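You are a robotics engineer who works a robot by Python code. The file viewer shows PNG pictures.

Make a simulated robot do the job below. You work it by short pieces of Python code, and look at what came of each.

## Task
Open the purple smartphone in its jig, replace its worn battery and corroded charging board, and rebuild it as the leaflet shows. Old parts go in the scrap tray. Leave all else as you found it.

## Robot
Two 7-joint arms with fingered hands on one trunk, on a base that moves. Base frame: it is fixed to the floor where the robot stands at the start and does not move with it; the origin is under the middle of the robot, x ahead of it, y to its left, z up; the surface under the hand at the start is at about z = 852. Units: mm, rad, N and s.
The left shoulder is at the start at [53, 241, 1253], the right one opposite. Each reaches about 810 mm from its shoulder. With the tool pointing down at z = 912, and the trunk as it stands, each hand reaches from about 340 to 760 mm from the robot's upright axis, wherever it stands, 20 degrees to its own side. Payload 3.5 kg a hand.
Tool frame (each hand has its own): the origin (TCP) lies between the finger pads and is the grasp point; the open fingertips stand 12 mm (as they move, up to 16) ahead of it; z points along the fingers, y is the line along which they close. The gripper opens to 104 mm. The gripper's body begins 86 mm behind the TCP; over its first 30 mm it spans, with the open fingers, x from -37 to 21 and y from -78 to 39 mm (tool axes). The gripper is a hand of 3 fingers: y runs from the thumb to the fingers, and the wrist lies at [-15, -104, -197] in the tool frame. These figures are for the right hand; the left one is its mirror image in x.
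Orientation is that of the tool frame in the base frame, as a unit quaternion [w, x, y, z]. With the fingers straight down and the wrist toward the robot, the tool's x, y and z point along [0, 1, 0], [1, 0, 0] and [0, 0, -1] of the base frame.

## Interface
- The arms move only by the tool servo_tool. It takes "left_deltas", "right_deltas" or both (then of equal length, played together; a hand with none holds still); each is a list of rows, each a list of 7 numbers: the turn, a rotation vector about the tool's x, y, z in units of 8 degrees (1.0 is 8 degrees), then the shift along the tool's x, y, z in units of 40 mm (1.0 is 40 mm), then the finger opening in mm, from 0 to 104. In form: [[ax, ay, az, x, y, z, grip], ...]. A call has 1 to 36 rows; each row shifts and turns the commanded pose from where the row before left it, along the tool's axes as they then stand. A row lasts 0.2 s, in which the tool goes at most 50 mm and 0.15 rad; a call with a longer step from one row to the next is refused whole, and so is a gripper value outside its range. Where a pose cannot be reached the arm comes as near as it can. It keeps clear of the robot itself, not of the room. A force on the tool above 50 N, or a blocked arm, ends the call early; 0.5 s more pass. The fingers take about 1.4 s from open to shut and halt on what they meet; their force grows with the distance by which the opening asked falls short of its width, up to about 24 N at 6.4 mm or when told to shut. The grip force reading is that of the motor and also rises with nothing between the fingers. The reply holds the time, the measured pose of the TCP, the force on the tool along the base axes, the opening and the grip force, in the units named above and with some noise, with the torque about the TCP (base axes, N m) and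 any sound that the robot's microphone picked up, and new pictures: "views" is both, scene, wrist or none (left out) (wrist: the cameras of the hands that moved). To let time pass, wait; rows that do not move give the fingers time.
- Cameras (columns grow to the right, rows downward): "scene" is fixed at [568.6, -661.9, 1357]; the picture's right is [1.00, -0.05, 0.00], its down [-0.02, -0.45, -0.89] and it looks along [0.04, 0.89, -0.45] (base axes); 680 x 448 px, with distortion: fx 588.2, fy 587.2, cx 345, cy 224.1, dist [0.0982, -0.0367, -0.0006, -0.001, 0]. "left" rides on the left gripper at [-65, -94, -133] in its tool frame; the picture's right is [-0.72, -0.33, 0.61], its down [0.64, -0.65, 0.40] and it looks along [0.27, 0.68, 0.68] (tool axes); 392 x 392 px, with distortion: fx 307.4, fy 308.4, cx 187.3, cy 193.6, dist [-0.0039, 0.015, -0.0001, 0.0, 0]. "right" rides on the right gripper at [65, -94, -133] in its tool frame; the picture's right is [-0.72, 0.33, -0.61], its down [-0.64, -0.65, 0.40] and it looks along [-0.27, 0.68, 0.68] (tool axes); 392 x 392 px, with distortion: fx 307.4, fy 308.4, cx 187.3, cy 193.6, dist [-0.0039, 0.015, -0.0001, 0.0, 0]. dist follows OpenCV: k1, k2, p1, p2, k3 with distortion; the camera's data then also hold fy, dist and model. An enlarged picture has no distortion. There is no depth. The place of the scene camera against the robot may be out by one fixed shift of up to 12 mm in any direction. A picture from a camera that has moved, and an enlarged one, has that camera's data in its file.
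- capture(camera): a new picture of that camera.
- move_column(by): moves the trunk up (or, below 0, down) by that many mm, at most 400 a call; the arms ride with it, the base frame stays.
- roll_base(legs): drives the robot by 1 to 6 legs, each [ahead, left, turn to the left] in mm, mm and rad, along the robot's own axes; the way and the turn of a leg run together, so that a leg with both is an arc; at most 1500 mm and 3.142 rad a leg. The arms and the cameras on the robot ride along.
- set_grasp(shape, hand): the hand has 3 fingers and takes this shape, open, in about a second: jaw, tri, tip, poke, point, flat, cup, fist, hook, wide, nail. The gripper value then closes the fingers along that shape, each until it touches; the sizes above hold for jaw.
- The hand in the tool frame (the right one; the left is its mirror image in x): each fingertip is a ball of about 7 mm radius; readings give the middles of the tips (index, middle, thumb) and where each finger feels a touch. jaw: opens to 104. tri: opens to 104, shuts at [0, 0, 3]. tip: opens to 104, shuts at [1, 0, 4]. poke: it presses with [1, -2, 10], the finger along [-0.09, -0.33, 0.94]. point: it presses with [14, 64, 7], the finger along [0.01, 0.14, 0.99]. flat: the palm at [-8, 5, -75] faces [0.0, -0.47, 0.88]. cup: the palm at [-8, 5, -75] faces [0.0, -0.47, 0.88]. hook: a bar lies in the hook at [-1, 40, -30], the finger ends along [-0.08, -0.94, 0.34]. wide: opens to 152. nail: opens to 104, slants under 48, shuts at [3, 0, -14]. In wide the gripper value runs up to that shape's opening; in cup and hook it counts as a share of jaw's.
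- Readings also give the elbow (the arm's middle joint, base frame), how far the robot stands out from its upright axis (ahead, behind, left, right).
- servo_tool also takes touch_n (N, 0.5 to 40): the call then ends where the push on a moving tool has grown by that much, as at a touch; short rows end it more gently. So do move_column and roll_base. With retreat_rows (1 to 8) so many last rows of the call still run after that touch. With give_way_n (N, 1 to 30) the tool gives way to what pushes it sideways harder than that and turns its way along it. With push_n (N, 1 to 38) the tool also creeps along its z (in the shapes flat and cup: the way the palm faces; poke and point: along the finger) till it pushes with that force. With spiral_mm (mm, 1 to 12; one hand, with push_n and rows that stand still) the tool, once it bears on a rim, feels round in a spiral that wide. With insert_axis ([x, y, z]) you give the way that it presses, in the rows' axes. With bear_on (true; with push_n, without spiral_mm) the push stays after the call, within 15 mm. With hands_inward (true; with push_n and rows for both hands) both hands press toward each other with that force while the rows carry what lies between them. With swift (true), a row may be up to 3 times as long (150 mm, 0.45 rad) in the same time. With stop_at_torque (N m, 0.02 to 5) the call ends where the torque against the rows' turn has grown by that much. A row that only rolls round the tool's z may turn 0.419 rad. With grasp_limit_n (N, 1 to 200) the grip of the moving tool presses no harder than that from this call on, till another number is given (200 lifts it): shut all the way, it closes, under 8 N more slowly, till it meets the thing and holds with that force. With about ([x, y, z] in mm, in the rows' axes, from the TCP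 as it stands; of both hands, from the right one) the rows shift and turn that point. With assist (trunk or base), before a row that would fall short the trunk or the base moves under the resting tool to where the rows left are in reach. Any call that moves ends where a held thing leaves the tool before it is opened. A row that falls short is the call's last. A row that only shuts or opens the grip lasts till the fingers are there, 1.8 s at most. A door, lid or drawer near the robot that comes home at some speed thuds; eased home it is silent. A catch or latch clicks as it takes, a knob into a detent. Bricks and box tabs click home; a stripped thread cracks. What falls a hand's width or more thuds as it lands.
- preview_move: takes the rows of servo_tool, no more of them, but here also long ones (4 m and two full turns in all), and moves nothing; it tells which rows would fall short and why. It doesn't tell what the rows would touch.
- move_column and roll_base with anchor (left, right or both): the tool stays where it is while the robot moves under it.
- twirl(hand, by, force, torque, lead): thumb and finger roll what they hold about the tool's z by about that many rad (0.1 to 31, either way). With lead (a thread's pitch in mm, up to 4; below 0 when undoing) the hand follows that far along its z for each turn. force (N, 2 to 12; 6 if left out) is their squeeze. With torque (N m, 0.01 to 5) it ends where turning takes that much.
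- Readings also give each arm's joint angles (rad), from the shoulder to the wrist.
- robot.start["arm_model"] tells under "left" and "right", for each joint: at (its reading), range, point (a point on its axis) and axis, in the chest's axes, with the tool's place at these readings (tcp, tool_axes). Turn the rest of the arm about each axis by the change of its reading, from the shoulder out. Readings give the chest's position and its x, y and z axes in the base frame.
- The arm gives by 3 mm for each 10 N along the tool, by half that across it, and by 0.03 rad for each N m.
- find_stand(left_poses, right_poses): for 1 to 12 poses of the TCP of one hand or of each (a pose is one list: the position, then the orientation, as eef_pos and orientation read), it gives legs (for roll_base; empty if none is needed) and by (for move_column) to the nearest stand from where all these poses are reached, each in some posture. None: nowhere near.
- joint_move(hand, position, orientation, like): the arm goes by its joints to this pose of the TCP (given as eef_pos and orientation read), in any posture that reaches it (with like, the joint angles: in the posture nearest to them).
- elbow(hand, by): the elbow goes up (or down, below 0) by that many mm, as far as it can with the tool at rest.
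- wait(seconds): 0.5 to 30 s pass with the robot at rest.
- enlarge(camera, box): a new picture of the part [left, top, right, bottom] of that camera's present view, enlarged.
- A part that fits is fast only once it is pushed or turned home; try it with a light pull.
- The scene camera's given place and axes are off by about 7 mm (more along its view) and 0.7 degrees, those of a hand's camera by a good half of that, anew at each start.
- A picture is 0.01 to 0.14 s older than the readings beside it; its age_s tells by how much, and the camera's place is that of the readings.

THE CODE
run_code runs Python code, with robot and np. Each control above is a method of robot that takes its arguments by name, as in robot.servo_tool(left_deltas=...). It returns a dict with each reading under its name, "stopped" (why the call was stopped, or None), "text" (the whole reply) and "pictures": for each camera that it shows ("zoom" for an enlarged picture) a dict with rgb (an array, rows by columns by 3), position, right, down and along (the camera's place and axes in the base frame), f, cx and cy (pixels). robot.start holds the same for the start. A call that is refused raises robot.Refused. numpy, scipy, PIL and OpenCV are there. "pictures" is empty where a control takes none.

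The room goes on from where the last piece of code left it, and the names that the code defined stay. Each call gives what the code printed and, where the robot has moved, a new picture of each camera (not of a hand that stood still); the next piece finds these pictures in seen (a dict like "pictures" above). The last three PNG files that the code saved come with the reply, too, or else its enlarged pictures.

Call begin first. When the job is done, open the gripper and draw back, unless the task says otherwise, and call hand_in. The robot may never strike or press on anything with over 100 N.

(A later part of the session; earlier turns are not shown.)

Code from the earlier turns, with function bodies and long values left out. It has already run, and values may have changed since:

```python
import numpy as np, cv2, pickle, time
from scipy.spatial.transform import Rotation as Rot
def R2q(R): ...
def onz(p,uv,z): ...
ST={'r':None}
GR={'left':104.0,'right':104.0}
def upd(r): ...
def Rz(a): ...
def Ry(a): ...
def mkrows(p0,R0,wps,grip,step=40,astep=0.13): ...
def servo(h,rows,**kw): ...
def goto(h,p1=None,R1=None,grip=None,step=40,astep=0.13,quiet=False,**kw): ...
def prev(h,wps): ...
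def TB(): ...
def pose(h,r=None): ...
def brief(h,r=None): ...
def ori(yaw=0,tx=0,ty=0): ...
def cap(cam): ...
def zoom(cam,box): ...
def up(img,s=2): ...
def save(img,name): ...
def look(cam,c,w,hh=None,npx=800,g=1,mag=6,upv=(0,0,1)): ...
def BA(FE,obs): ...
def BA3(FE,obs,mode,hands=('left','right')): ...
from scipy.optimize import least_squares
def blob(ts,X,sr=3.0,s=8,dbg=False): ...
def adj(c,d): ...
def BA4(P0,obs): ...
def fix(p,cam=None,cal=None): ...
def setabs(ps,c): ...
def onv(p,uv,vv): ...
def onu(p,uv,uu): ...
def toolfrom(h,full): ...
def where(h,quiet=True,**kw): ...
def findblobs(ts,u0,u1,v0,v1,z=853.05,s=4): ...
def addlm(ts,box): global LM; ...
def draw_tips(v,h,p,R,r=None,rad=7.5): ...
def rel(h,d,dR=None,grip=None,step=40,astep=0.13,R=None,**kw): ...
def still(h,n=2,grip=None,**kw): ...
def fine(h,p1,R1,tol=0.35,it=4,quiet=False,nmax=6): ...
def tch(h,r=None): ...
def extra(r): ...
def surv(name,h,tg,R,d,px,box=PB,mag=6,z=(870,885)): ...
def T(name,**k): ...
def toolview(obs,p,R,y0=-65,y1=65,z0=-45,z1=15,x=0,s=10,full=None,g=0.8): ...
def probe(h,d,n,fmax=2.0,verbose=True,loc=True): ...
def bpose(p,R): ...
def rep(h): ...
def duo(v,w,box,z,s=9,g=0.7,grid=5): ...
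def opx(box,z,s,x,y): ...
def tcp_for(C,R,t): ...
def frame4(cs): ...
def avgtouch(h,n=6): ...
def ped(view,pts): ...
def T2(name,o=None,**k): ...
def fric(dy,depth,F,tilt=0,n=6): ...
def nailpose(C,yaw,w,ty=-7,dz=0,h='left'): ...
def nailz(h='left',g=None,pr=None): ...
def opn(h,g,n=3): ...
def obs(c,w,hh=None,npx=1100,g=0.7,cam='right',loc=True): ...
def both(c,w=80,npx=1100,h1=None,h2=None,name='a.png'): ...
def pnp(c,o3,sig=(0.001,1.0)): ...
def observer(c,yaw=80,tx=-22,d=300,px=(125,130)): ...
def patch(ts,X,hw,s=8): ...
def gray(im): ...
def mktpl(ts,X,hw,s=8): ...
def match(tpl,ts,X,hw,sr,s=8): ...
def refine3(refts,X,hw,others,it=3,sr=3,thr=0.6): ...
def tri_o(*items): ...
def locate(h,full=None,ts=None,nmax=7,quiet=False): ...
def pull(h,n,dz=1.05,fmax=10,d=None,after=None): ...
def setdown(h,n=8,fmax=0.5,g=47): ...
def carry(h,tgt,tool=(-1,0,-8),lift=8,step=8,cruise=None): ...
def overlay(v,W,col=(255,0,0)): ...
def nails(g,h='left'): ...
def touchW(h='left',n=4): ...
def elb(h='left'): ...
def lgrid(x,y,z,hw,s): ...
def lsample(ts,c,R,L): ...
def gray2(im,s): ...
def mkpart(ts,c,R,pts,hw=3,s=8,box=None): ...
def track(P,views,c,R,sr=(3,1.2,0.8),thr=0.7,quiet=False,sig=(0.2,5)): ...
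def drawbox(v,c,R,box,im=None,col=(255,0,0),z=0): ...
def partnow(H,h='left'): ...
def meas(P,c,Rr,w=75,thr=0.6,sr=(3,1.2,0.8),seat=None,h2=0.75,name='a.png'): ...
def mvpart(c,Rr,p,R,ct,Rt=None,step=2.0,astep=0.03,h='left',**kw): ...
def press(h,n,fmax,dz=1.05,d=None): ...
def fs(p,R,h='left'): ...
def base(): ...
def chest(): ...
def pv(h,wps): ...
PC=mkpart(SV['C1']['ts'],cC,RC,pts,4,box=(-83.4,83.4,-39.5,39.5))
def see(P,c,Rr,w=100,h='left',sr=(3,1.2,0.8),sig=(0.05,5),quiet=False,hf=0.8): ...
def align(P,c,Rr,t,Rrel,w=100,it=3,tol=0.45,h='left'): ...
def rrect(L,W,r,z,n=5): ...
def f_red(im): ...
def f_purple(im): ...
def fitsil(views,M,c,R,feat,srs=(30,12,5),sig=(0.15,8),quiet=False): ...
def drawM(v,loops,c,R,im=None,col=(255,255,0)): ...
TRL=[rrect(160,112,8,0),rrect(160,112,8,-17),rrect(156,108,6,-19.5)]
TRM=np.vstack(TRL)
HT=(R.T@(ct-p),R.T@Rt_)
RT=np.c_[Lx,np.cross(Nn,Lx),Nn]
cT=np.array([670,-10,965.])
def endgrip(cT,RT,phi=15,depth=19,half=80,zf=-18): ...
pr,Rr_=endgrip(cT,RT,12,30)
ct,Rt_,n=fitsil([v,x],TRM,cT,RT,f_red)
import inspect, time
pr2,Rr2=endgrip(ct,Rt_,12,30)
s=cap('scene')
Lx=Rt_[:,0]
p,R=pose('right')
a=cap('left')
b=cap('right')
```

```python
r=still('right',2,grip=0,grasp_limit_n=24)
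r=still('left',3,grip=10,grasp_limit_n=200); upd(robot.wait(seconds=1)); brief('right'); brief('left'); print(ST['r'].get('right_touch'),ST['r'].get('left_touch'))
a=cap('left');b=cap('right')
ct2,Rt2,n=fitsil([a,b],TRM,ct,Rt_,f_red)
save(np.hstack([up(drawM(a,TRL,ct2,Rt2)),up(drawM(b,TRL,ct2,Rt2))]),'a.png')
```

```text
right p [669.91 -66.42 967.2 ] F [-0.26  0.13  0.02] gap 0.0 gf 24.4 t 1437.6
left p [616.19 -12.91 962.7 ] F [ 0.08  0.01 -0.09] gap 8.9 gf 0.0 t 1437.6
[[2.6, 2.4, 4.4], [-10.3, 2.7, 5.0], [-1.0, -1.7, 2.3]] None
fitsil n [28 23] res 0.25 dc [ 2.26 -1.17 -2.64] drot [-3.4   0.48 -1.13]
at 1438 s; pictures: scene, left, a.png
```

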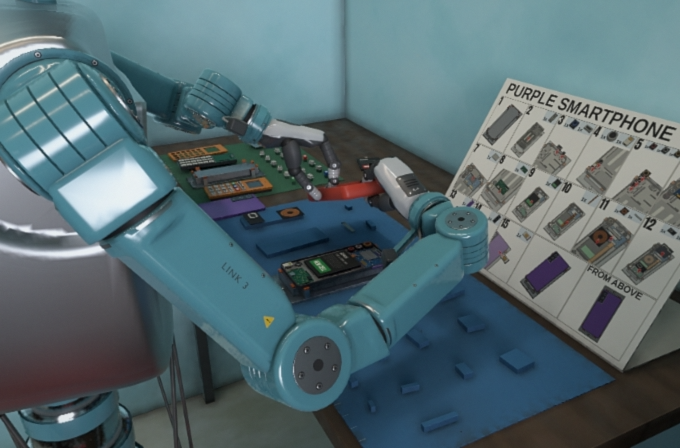

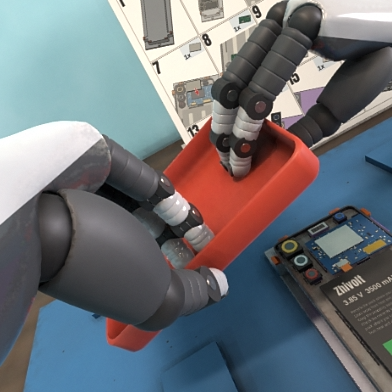

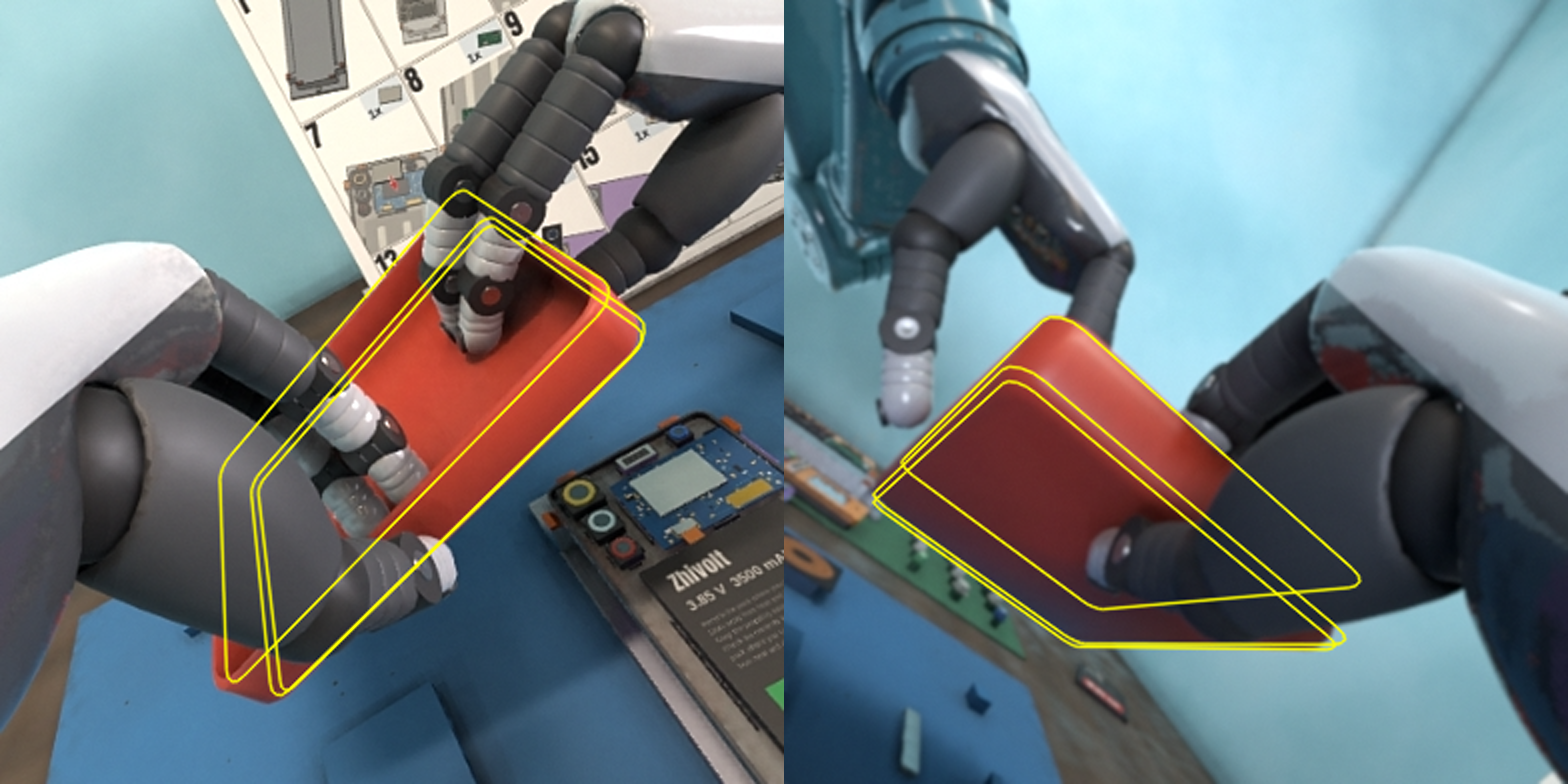

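```python
r=still('left',2,grip=20)
nz=Rt2[:,2]
rel('left',nz*25,step=10); rel('left',[-25,20,40],step=20); upd(robot.wait(seconds=1)); brief('left'); brief('right'); print(elb('left'))
a=cap('left');b=cap('right');s=cap('scene')
ct2,Rt2,n=fitsil([a,b],TRM,ct2,Rt2,f_red)
p,R=pose('right'); HTR=(R.T@(ct2-p),R.T@Rt2); print(HTR)
save(np.hstack([up(drawM(a,TRL,ct2,Rt2)),up(drawM(b,TRL,ct2,Rt2))]),'a.png')
```

```text
left p [609.59   3.8  997.5 ] F [-0.07 -0.02 -0.09] gap 18.8 gf 0.1 t 1441.4
right p [669.91 -66.42 967.2 ] F [ 0.    0.2  -0.02] gap 0.0 gf 23.4 t 1441.4
   elbow [ 483.07  345.13 1057.7 ] [1.126, 0.632, -1.187, 2.512, 0.377, -1.663, 1.581]
[ 483.07  345.13 1057.7 ]
fitsil n [26 20] res 0.2 dc [0.99 0.02 1.  ] drot [ 0.74  0.14 -1.15]
(array([-4.53, 25.43, 46.56]), array([[-0.03,  1.  , -0.02],
       [ 0.16,  0.03,  0.99],
       [ 0.99,  0.03, -0.16]]))
at 1441 s; pictures: scene, left, a.png
```

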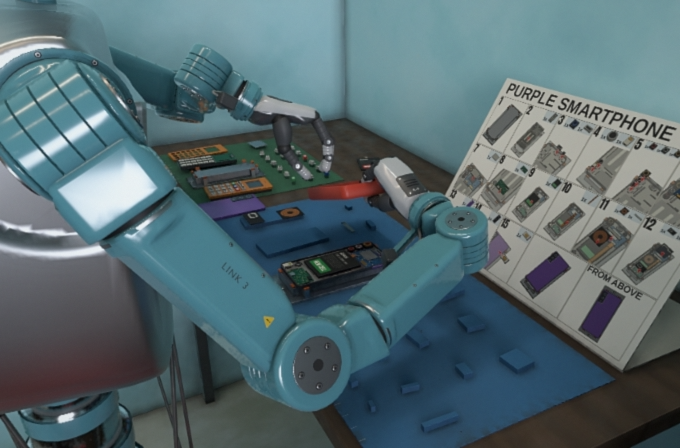

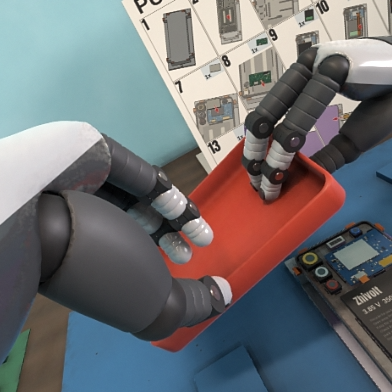

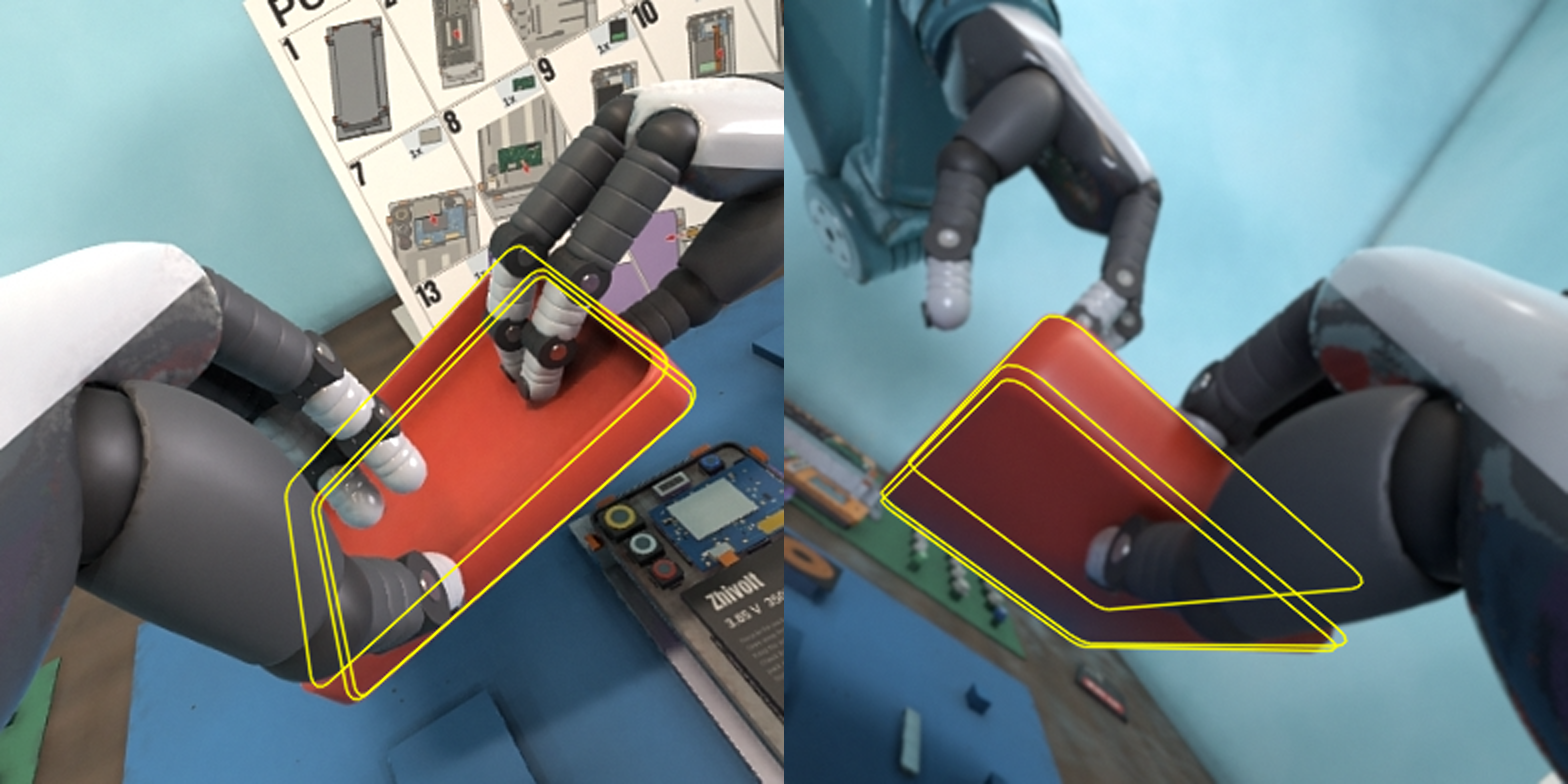

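```python
rel('left',[-10,90,50],step=25); rel('right',[-20,-20,70],step=20); brief('left'); brief('right'); elb('left'); elb('right')
print(base(),chest())
for k,j in enumerate(robot.start['arm_model']['left']['joints'] if 'joints' in robot.start['arm_model']['left'] else []): print(k,j)
print(robot.start['arm_model']['left'].keys() if isinstance(robot.start['arm_model']['left'],dict) else type(robot.start['arm_model']['left']))
Rpu=np.array([[0,-1,0],[0,0,-1],[1,0,0.]]).T
print(Rpu, np.linalg.det(Rpu))
for t in (0,10):
    R=Ry(-t)@Rpu; print(R[:,2]); 
    print(fs(np.array([423,233,858.]),R))
s=cap('scene'); save(up(s['rgb']),'a.png')
```

```text
left p [ 611.23    5.47 1001.4 ] F [-0.07  0.58  4.  ] gap 19.4 gf 0.0 t 1443.2
right p [ 650.42  -89.1  1036.1 ] F [ 0.82 -0.37 -3.6 ] gap 0.0 gf 24.4 t 1443.2
   elbow [ 485.37  347.05 1058.5 ] [1.129, 0.639, -1.178, 2.515, 0.384, -1.66, 1.58]
   elbow [ 419.11 -388.24  952.2 ] [0.63, 0.361, -0.307, 1.686, 1.998, -1.21, -1.114]
(array([190.29, -50.78,   0.  ]), np.float64(0.0007062930599843753)) (array([ 239.96,  -49.44, 1192.1 ]), array([[ 0.99,  0.  ,  0.14],
       [-0.  ,  1.  , -0.  ],
       [-0.14,  0.  ,  0.99]]))
dict_keys(['at', 'range', 'point', 'axis', 'slides', 'tcp', 'tool_axes'])
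[[ 0.  0.  1.]
 [-1.  0.  0.]
 [ 0. -1.  0.]] 1.0
[1. 0. 0.]
legs: []
by: 100.0
[0.98 0.   0.17]
legs: []
by: 0.0
at 1443 s; pictures: scene, right, a.png
```

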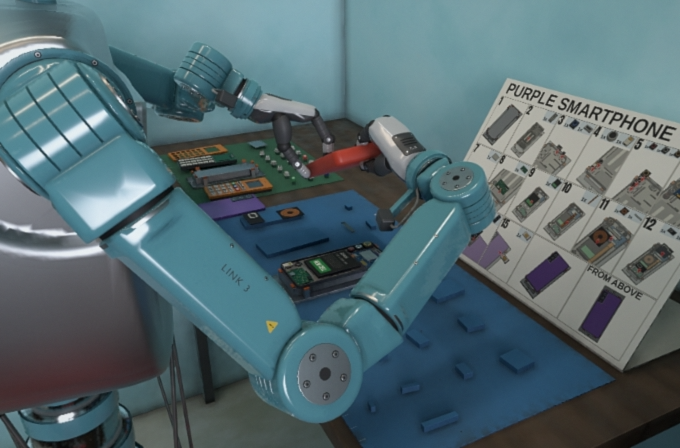

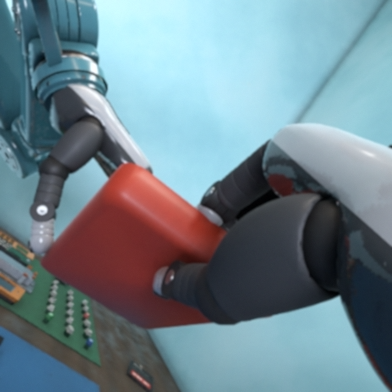

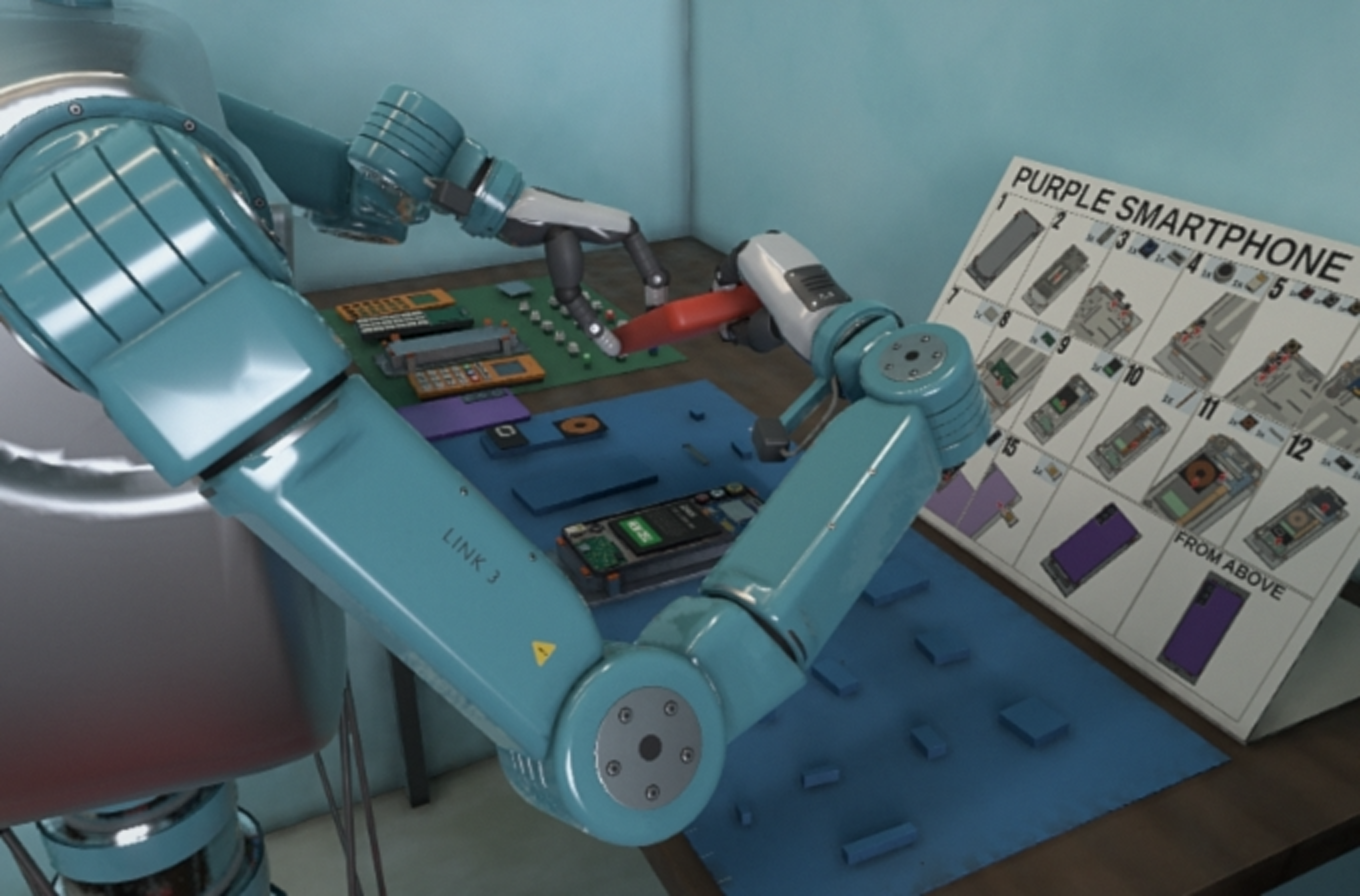

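```python
r=rel('right',[10,0,-50],step=15); extra(r); upd(robot.wait(seconds=0.5)); brief('left'); brief('right'); print(ST['r'].get('right_touch'))
p,R=pose('right'); a=cap('left');b=cap('right')
ct2,Rt2,n=fitsil([a,b],TRM,p+R@HTR[0],R@HTR[1],f_red)
print((R.T@(ct2-p),R.T@Rt2))
save(np.hstack([up(drawM(a,TRL,ct2,Rt2)),up(drawM(b,TRL,ct2,Rt2))]),'a.png')
print(robot.start['arm_model']['left']['range'],robot.start['arm_model']['right']['range'])
p,R=pose('left'); prev('left',[(p+[-10,90,50],R)]); prev('left',[(p+[40,60,50],R)])
```

```text
left p [609.76   5.37 998.1 ] F [ 0.16 -0.01 -0.55] gap 21.4 gf 0.0 t 1445.0
right p [659.8  -87.31 987.8 ] F [ 0.22 -0.31 -0.33] gap 0.0 gf 24.4 t 1445.0
[[7.0, 1.2, 4.0], [-10.7, 2.9, 3.6], [-0.4, -1.7, 1.8]]
fitsil n [35 20] res 0.2 dc [-2.82 -1.98 -1.75] drot [-1.74 -6.14  3.38]
(array([-1.69, 22.91, 45.79]), array([[-0.02,  0.99,  0.1 ],
       [ 0.13, -0.1 ,  0.99],
       [ 0.99,  0.03, -0.13]]))
[[-1.15192, 2.96706], [-0.40143, 2.56563], [-2.56563, 2.56563], [0.03491, 2.51327], [-2.86234, 2.86234], [-2.00713, 2.00713], [-3.00197, 3.00197]] [[-1.15192, 2.96706], [-0.40143, 2.56563], [-2.56563, 2.56563], [0.03491, 2.51327], [-2.86234, 2.86234], [-2.00713, 2.00713], [-3.00197, 3.00197]]
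left hand would fall short: row 1, 2 (row 1: joint 4 at its end (1 is at the shoulder); short by 50.0 mm and 0.0 rad; the last pose is in reach with the trunk moved by 100.0 mm; with assist the robot looks for a place from which the rows are in reach)
left fingertips at the last pose, as now bent (base frame): [[528.0, 334.0, 1050.0], [522.0, 350.0, 1045.0], [495.0, 327.0, 1042.0]]
every row is in reach
left fingertips at the last pose, as now bent (base frame): [[585.0, 328.0, 1050.0], [580.0, 343.0, 1044.0], [553.0, 320.0, 1042.0]]
at 1445 s; pictures: scene, right, a.png
```

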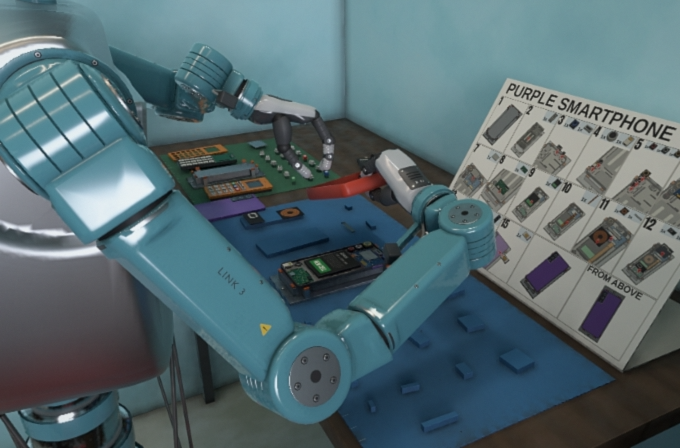

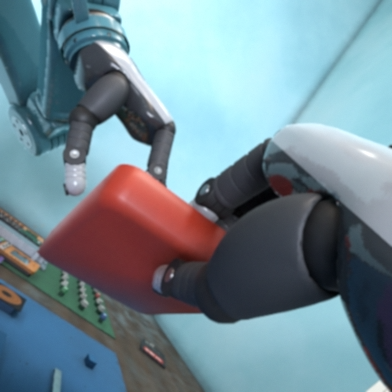

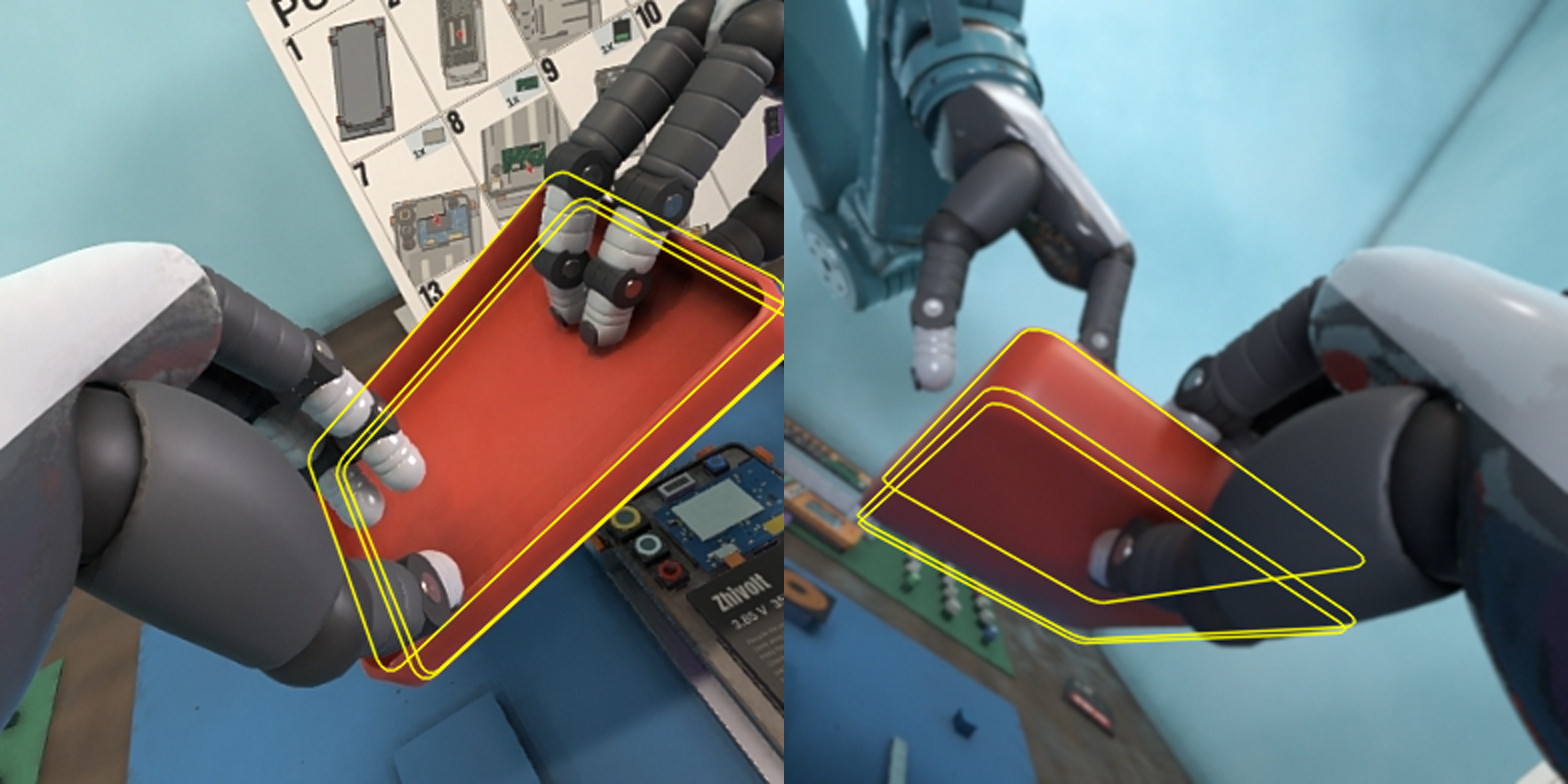

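```python
def okprev(**kw):
    t=robot.preview_move(**kw)['text']
    if 'fall short' in t: raise RuntimeError('PREVIEW '+t.split('\n')[0][:400])
def mv(h,p1=None,R1=None,wps=None,step=30,astep=0.12,tol=6,grip=None,**kw):
    p0,R0=pose(h); g=GR[h] if grip is None else grip
    wps=wps or [(p0 if p1 is None else np.array(p1,float),R0 if R1 is None else R1)]
    rows=mkrows(p0,R0,wps,g,step,astep)
    okprev(**{h+'_deltas':rows if len(rows)<=36 else mkrows(p0,R0,wps,g,100,0.3)[:36]})
    r=servo(h,rows,**kw); extra(r); e=np.linalg.norm(pose(h)[0]-wps[-1][0])
    if r['stopped'] or e>tol: raise RuntimeError('move ended short %s %.1f'%(r['stopped'],e))
    return r
def mr(h,d,dR=None,**kw):
    p,R=pose(h); return mv(h,p+np.array(d,float),R if dR is None else dR@R,**kw)
def roll(u,v,hd=0,**kw):
    b,h0=base(); d=Rz(-h0)@np.array([u-b[0],v-b[1],0]); a=np.radians(hd-h0)
    legs=[[float(d[0]),float(d[1]),0.]] if np.hypot(d[0],d[1])>1 else []
    if abs(a)>0.004: legs.append([0.,0.,float(a)])
    r=upd(robot.roll_base(legs=legs,**kw)); extra(r); print('base',base(),r['stopped']); return r
def col(by,**kw):
    r=upd(robot.move_column(by=float(by),**kw)); extra(r); print('chest',chest()[0],r['stopped'],r['trunk travel left (down, up)']); return r
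mr('left',[40,70,50]); col(80); brief('left'); brief('right')
roll(-60,-50); brief('left'); brief('right'); elb('left'); elb('right')
s=cap('scene'); save(up(s['rgb']),'a.png')
```

```text
chest [ 220.48  -50.28 1271.9 ] None [-366.0, 388.0]
left p [ 652.64   74.43 1126.5 ] F [-0.24 -0.77 -0.5 ] gap 21.4 gf 0.1 t 1448.5
right p [ 661.2   -88.82 1066.7 ] F [-0.15  0.4  -1.2 ] gap 0.0 gf 23.8 t 1448.5
base (array([-58.67, -47.43,   0.  ]), np.float64(-0.28577260450542497)) None
left p [ 400.52   76.13 1126.5 ] F [-0.2  -0.68  0.9 ] gap 21.4 gf 0.1 t 1450.6
right p [ 409.54  -86.56 1067.8 ] F [0.39 0.37 0.1 ] gap 0.0 gf 23.8 t 1450.6
   elbow [ 180.96  372.2  1122.7 ] [0.899, 0.709, -0.667, 2.375, 0.639, -1.573, 1.175]
   elbow [ 152.75 -336.73 1020.4 ] [0.576, 0.171, -0.154, 1.421, 1.859, -1.428, -1.267]
at 1451 s; pictures: scene, right, left, a.png
```

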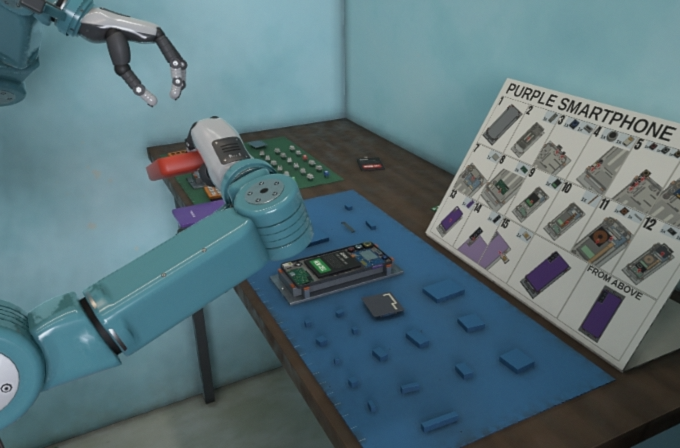

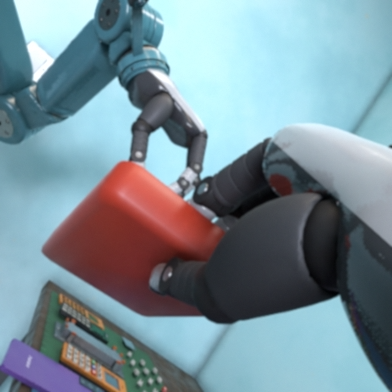

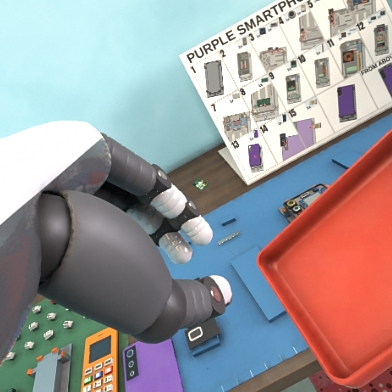

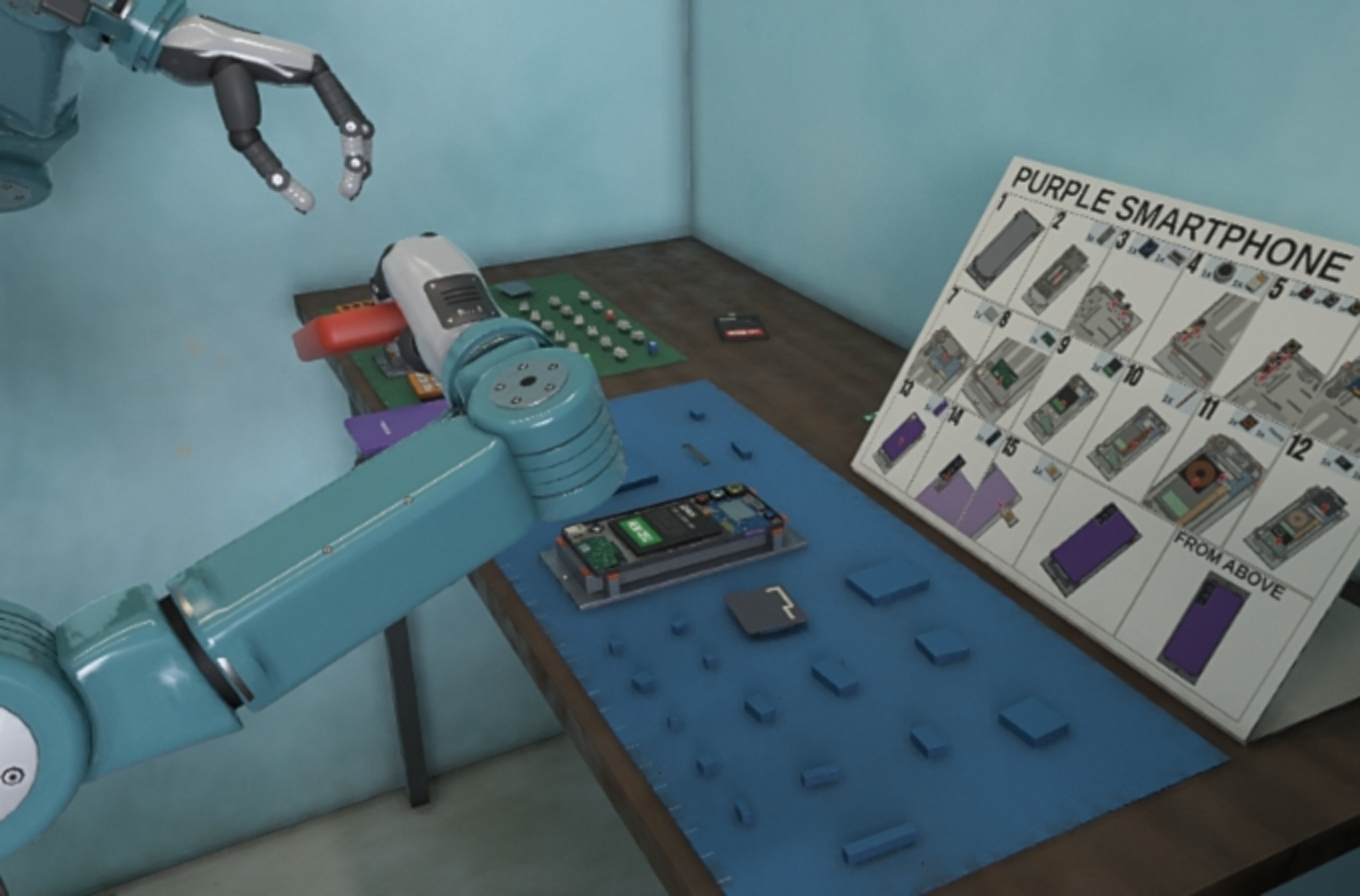

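```python
AM={h:{k:np.array(v,float) for k,v in robot.start['arm_model'][h].items() if k!='slides'} for h in ('left','right')}
print(AM['left']); print(robot.start['arm_model']['left']['slides'])
def fk(h,q,ch=None):
    m=AM[h]; R=np.eye(3); t=np.zeros(3); P=[]; A=[]
    for i in range(7):
        P.append(R@m['point'][i]+t); A.append(R@m['axis'][i])
        Ri=Rot.from_rotvec(m['axis'][i]/np.linalg.norm(m['axis'][i])*(q[i]-m['at'][i])).as_matrix()
        t=t+R@(m['point'][i]-Ri@m['point'][i]); R=R@Ri
    c,Rc=ch if ch is not None else chest()
    return c+Rc@(R@m['tcp']+t),Rc@R@m['tool_axes'].T,np.array(P)@Rc.T+c,np.array(A)@Rc.T
def Q(h): return np.array(ST['r'][h+'_joint angles'])
for h in ('left','right'):
    p,R,P,A=fk(h,Q(h)); p0,R0=pose(h); print(p-p0,np.degrees(Rot.from_matrix(R@R0.T).as_rotvec())); print(P)
s=cap('scene'); save(s['rgb'],'a.png')
```

```text
{'at': array([ 0.25,  0.52, -0.12,  2.49,  0.41, -1.88,  0.5 ]), 'range': array([[-1.15,  2.97],
       [-0.4 ,  2.57],
       [-2.57,  2.57],
       [ 0.03,  2.51],
       [-2.86,  2.86],
       [-2.01,  2.01],
       [-3.  ,  3.  ]]), 'point': array([[  20. ,  173.5,    0. ],
       [  20. ,  240.5,    0. ],
       [  39.5,  285.2,  -76.2],
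       [ 113.1,  386.7, -248.5],
       [ 176.5,  352.4, -188.8],
       [ 255.8,  266.4,  -40. ],
       [ 292.8,  266.4,  -80.7]]), 'axis': array([[ 0.  , -1.  ,  0.  ],
       [ 0.97,  0.  ,  0.25],
       [-0.22, -0.49,  0.84],
       [ 0.01, -0.86, -0.5 ],
       [-0.42,  0.45, -0.79],
       [-0.35, -0.88, -0.32],
       [-0.67,  0.  ,  0.74]]), 'tcp': array([ 377.8,  251.3, -226.8]), 'tool_axes': array([[ 0.  ,  1.  ,  0.  ],
       [ 1.  , -0.  ,  0.09],
       [ 0.09,  0.  , -1.  ]])}
[False, False, False, False, False, False, False]
[ 0.38 -0.97  1.15] [ 0.04 -0.08  0.07]
[[ -10.82  124.89 1270.2 ]
 [ -10.41  191.89 1270.2 ]
 [  40.12  250.47 1223.3 ]
 [ 181.84  373.61 1122.49]
 [ 225.43  305.75 1170.  ]
 [ 258.04  155.17 1279.95]
 [ 299.74  140.45 1247.23]]
[-0.68 -0.52  0.  ] [-0.08 -0.04 -0.12]
[[ -12.96 -222.12 1270.2 ]
 [ -13.37 -289.12 1270.2 ]
 [  28.99 -304.74 1191.74]
 [ 153.04 -337.07 1021.54]
 [ 246.56 -332.07 1022.92]
 [ 424.92 -309.75 1082.13]
 [ 424.68 -254.99 1087.32]]
at 1451 s; pictures: a.png
```

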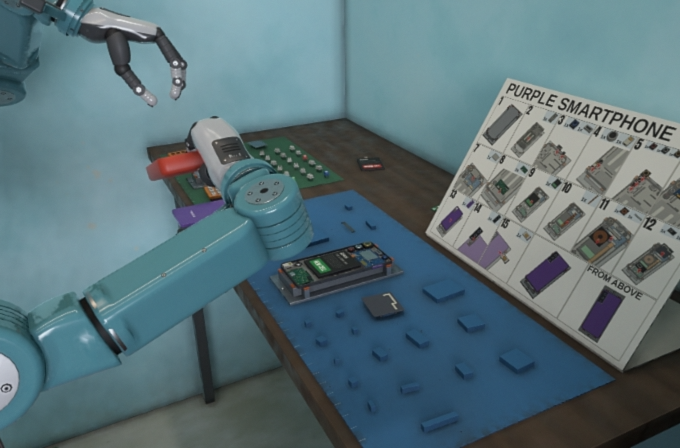

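```python
def ik(h,p,R,q0,ch=None,w=1e-2,mg=0.03,wr=200):
    lo,hi=AM[h]['range'].T; ch=ch if ch is not None else chest(); q0=np.clip(q0,lo+mg+1e-3,hi-mg-1e-3)
    def f(q):
        a,B,_,_=fk(h,q,ch); return np.r_[a-p,wr*Rot.from_matrix(B@R.T).as_rotvec(),w*(q-q0)]
    s=least_squares(f,q0,bounds=(lo+mg,hi-mg),max_nfev=60); return s.x,np.linalg.norm(s.fun[:3]),np.degrees(np.linalg.norm(s.fun[3:6])/wr)
def iks(h,p,R,ch=None,n=14,seed=0):
    rg=np.random.default_rng(seed); lo,hi=AM[h]['range'].T; out=[]
    for i in range(n):
        q0=np.array([rg.uniform(-.3,1.2),rg.uniform(0,1),rg.uniform(-1.2,1.2),1.5,rg.uniform(-2.5,2.5),rg.uniform(-1.5,1.5),rg.uniform(-2.5,2.5)])
        q,e,er=ik(h,np.array(p,float),R,q0,ch)
        if e<1 and er<0.5: out.append((q,fk(h,q,ch)[2][3]))
    return out
t0=time.time()
c,Rc=chest(); chP=(c+[-40,40,0],Rc)
for q,e in iks('left',[400,233,858],Ry(-5)@Rpu,chP): print(q,e)
chL=(np.array([167,0,909.]),Ry(27))
print('low')
for q,e in iks('left',[290,20,156],ori(-90),chL,10): print(q,e)
print('right')
for q,e in iks('right',[290,-120,126],ori(90,-8),chL,10): print(q,e)
print(ori(90,-8)@HTR[1],time.time()-t0)
save(s['rgb'],'a.png')
```

```text
[-0.1   0.22 -0.24  1.79 -0.25 -0.62 -2.64] [-74.33 290.12 973.83]
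[-0.04  0.37 -0.4   1.79  2.79  0.67  0.78] [-58.02 331.9  984.3 ]
[ 0.48  0.79 -1.24  1.79 -0.46 -0.94 -1.53] [  48.93  426.94 1060.7 ]
[ 0.    0.46 -0.5   1.79  2.75  0.71  0.93] [-45.99 352.86 992.45]
[-0.01  0.44 -0.48  1.79 -0.39 -0.7  -2.23] [-48.05 349.65 991.05]
[-0.01  0.44 -0.47  1.79  2.76  0.7   0.89] [-49.13 347.87 990.3 ]
[-0.12 -0.13  0.07  1.79  0.03 -0.57  2.97] [-83.23 195.58 971.2 ]
[-0.12 -0.15  0.09  1.79  0.05 -0.57  2.93] [-82.64 189.79 971.9 ]
low
[ 0.58  0.06 -1.18  0.59 -1.43  0.34  1.17] [228.29 231.04 600.23]
[ 0.7   0.08 -1.61  0.59  2.34 -0.22 -2.18] [252.13 235.4  604.56]
[ 0.41 -0.14 -0.26  0.59 -2.21  0.61  1.02] [194.   191.7  601.04]
[ 0.51  0.02 -0.9   0.59 -1.7   0.42  1.17] [214.35 222.83 598.9 ]
[ 0.61  0.07 -1.29  0.59  1.84 -0.3  -1.99] [234.24 233.21 601.09]
[ 0.44 -0.07 -0.51  0.59 -2.03  0.54  1.09] [199.46 205.31 599.35]
[ 0.54  0.04 -1.04  0.59  1.57 -0.38 -1.96] [221.09 227.54 599.4 ]
[ 0.82  0.05 -2.06  0.59 -2.83 -0.18 -2.87] [276.09 228.65 611.26]
[ 0.46 -0.03 -0.68  0.59  1.25 -0.49 -2.  ] [205.05 213.73 598.81]
right
[[ 0.03 -1.    0.02]
 [ 0.29  0.03  0.96]
 [-0.96 -0.02  0.29]] 10.702901840209961
at 1451 s; pictures: a.png
```

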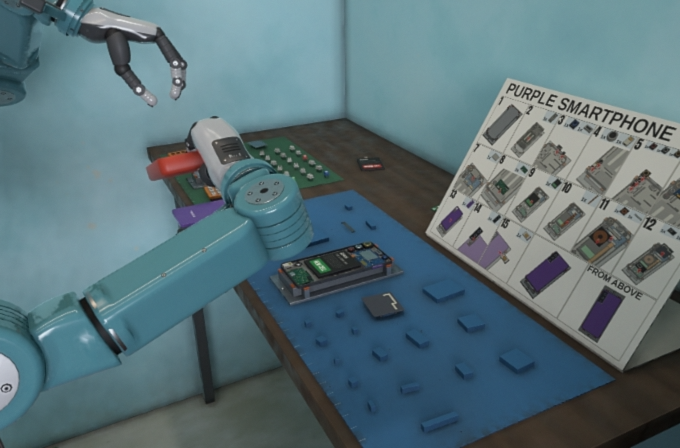

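```python
mv('right',[400,-230,1040],ori(90,8),step=20,astep=0.08); brief('right'); elb('right'); print(ST['r'].get('right_touch'))
roll(-105,-5)
mr('left',[20,130,-20]); brief('left')
Rk=Ry(-5)@Rpu
qk,e,er=ik('left',np.array([340,233,990.]),Rk,np.array([0.2,0.55,-0.8,1.9,-0.42,-0.8,-1.9])); print(qk,e,er,fk('left',qk)[2][3])
def jm(h,p,R,like=None):
    kw={} if like is None else dict(like=[float(x) for x in like])
    r=upd(robot.joint_move(hand=h,position=[float(x) for x in TB()@np.array(p,float)],orientation=R2q(TB()@R),**kw)); extra(r); brief(h); elb(h); return r
jm('left',[340,233,990],Rk,qk)
s=cap('scene'); save(up(s['rgb']),'a.png')
```

```text
right p [ 400.17 -230.72 1040.6 ] F [-0.3  -0.41 -0.7 ] gap 0.0 gf 23.8 t 1454.2
   elbow [ 203.43 -441.34 1122.  ] [0.969, 0.571, -0.6, 1.689, 1.382, -1.763, -0.763]
[[7.3, 2.9, 4.8], [-12.0, 0.5, 3.5], [2.2, -2.0, 2.3]]
base (array([-104.14,   -6.  ,    0.  ]), np.float64(0.1725936315992307)) None
left p [ 376.08  249.87 1107.7 ] F [0.74 0.66 0.5 ] gap 21.4 gf 0.1 t 1457.1
[-0.    0.72 -0.56  2.37 -0.24 -1.17 -2.19] 1.6148020834104368e-05 1.9115231159138536e-06 [ -51.85  421.77 1031.56]
left p [339.96 232.63 989.4 ] F [-0.65  0.51  0.7 ] gap 21.4 gf 0.1 t 1461.5
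   elbow [ -52.64  417.99 1029.1 ] [-0.024, 0.693, -0.536, 2.368, -0.244, -1.166, -2.217]
at 1462 s; pictures: scene, right, left, a.png
```

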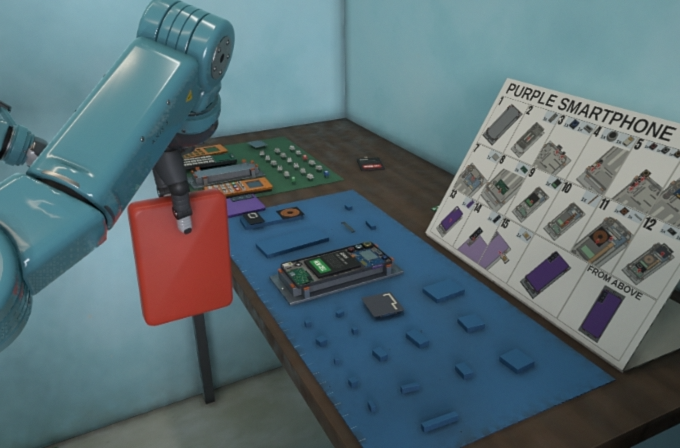

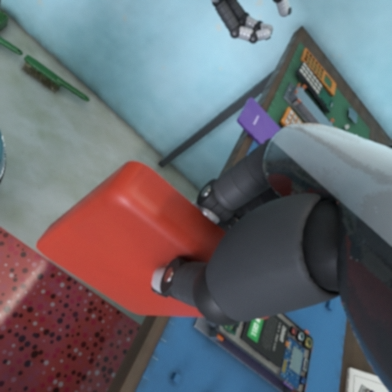

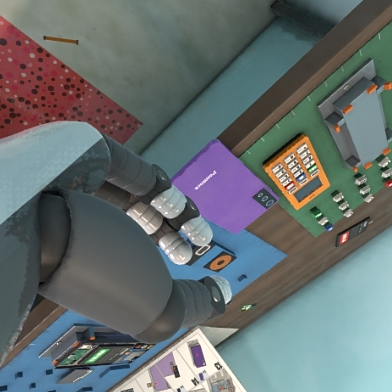

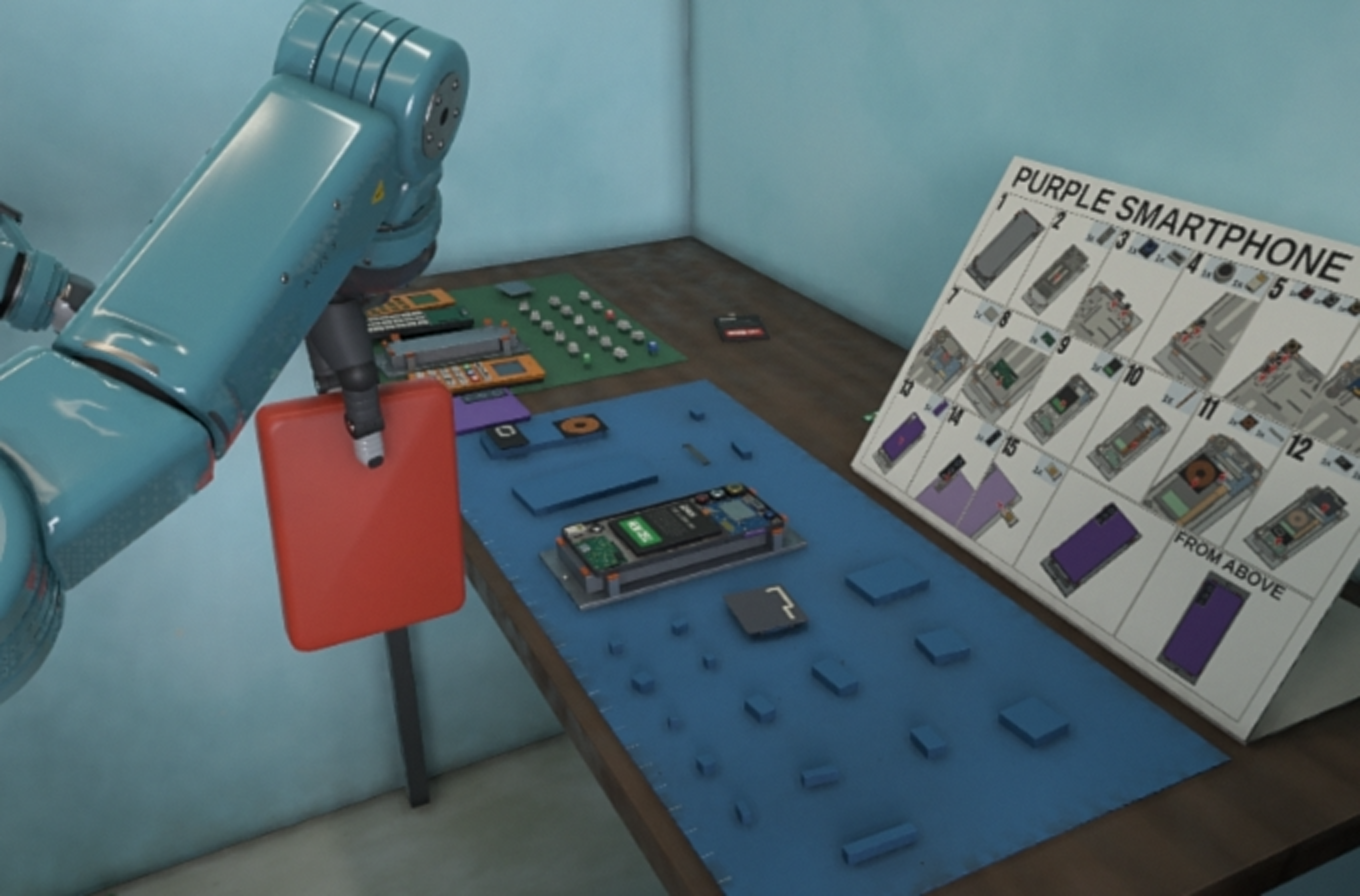

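```python
z1=zoom('right',[0,0,130,130]); z2=zoom('left',[20,0,100,80]); 
save(np.hstack([up(z1['rgb']),up(z2['rgb'])]),'a.png')
b=cap('right'); print(onz(b,[[55,80],[5,30]],10)); print(onz(cap('left'),[[44,38],[78,42]],1))
```

```text
[[ -73.26  624.31   10.  ]
 [-331.77  644.76   10.  ]]
[[468.8   41.53   1.  ]
 [547.84  98.84   1.  ]]
at 1462 s; pictures: a.png
```

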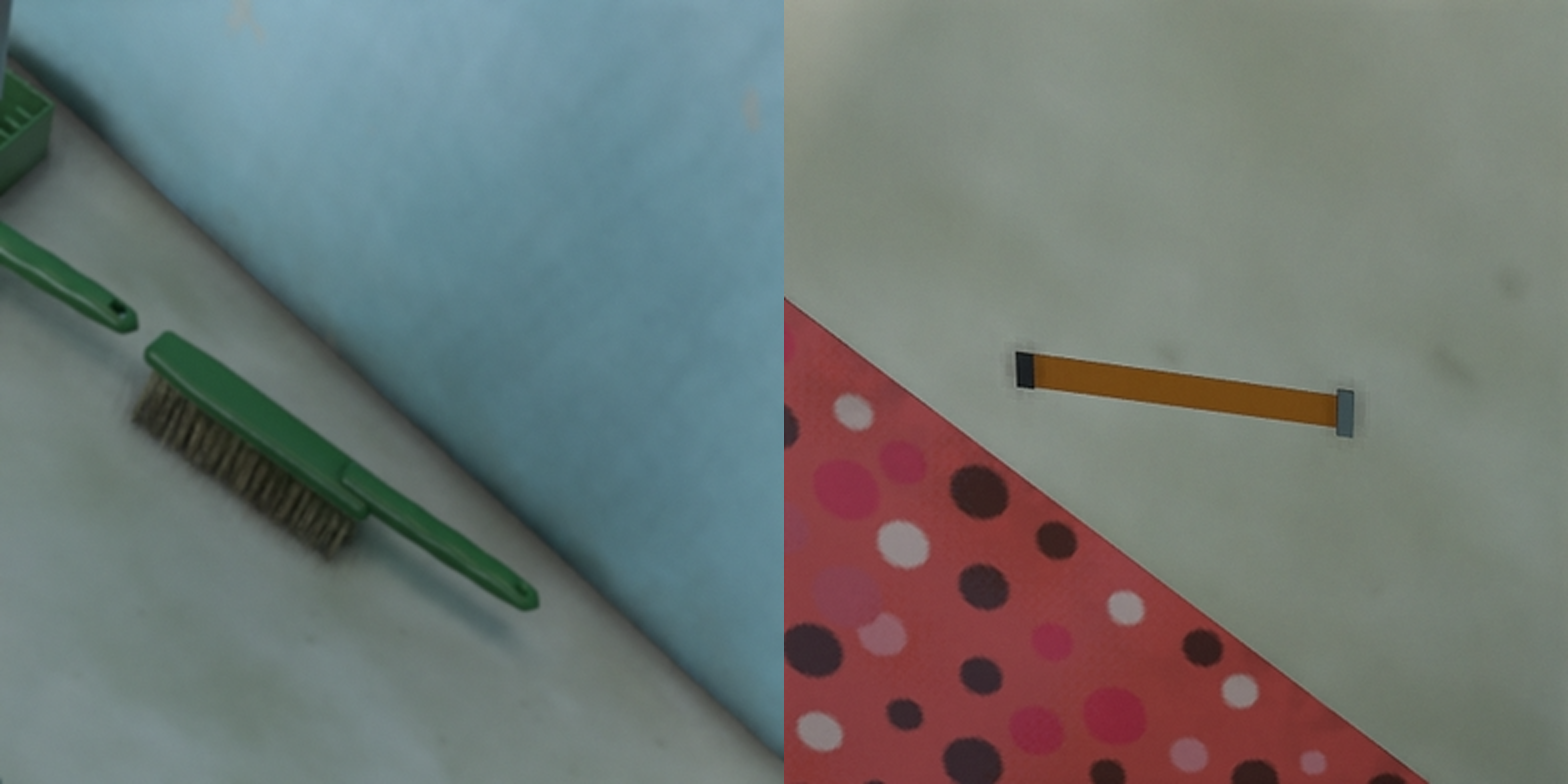

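```python
mr('right',[-130,-10,0],step=25); opn('left',40)
Rk=Ry(-8)@Rpu
mv('left',[385,233,860],Rk,step=25); upd(robot.wait(seconds=0.5)); brief('left'); elb('left')
cC=np.array([501.2,233.4,859.3]); 
a=cap('left'); v=look('scene',[430,233,860],160,90,900)
CL=[rrect(167,79.5,7,0),rrect(167,79.5,7,-6.3)]; CMs=np.vstack(CL)
save(np.hstack([up(drawM(a,CL,cC,np.eye(3))),cv2.resize(drawM(v,CL,cC,np.eye(3)),(1394,784))[:,300:1094]]),'a.png')
print(PC['box'],len(PC['pts']))
```

```text
left p [383.91 233.7  860.1 ] F [ 0.19 -0.56 -0.41] gap 39.2 gf 0.0 t 1466.5
   elbow [-53.27 364.71 997.2 ] [-0.007, 0.501, -0.565, 1.794, -0.538, -0.682, -2.037]
(-83.4, 83.4, -39.5, 39.5) 22
at 1466 s; pictures: scene, right, left, a.png
```

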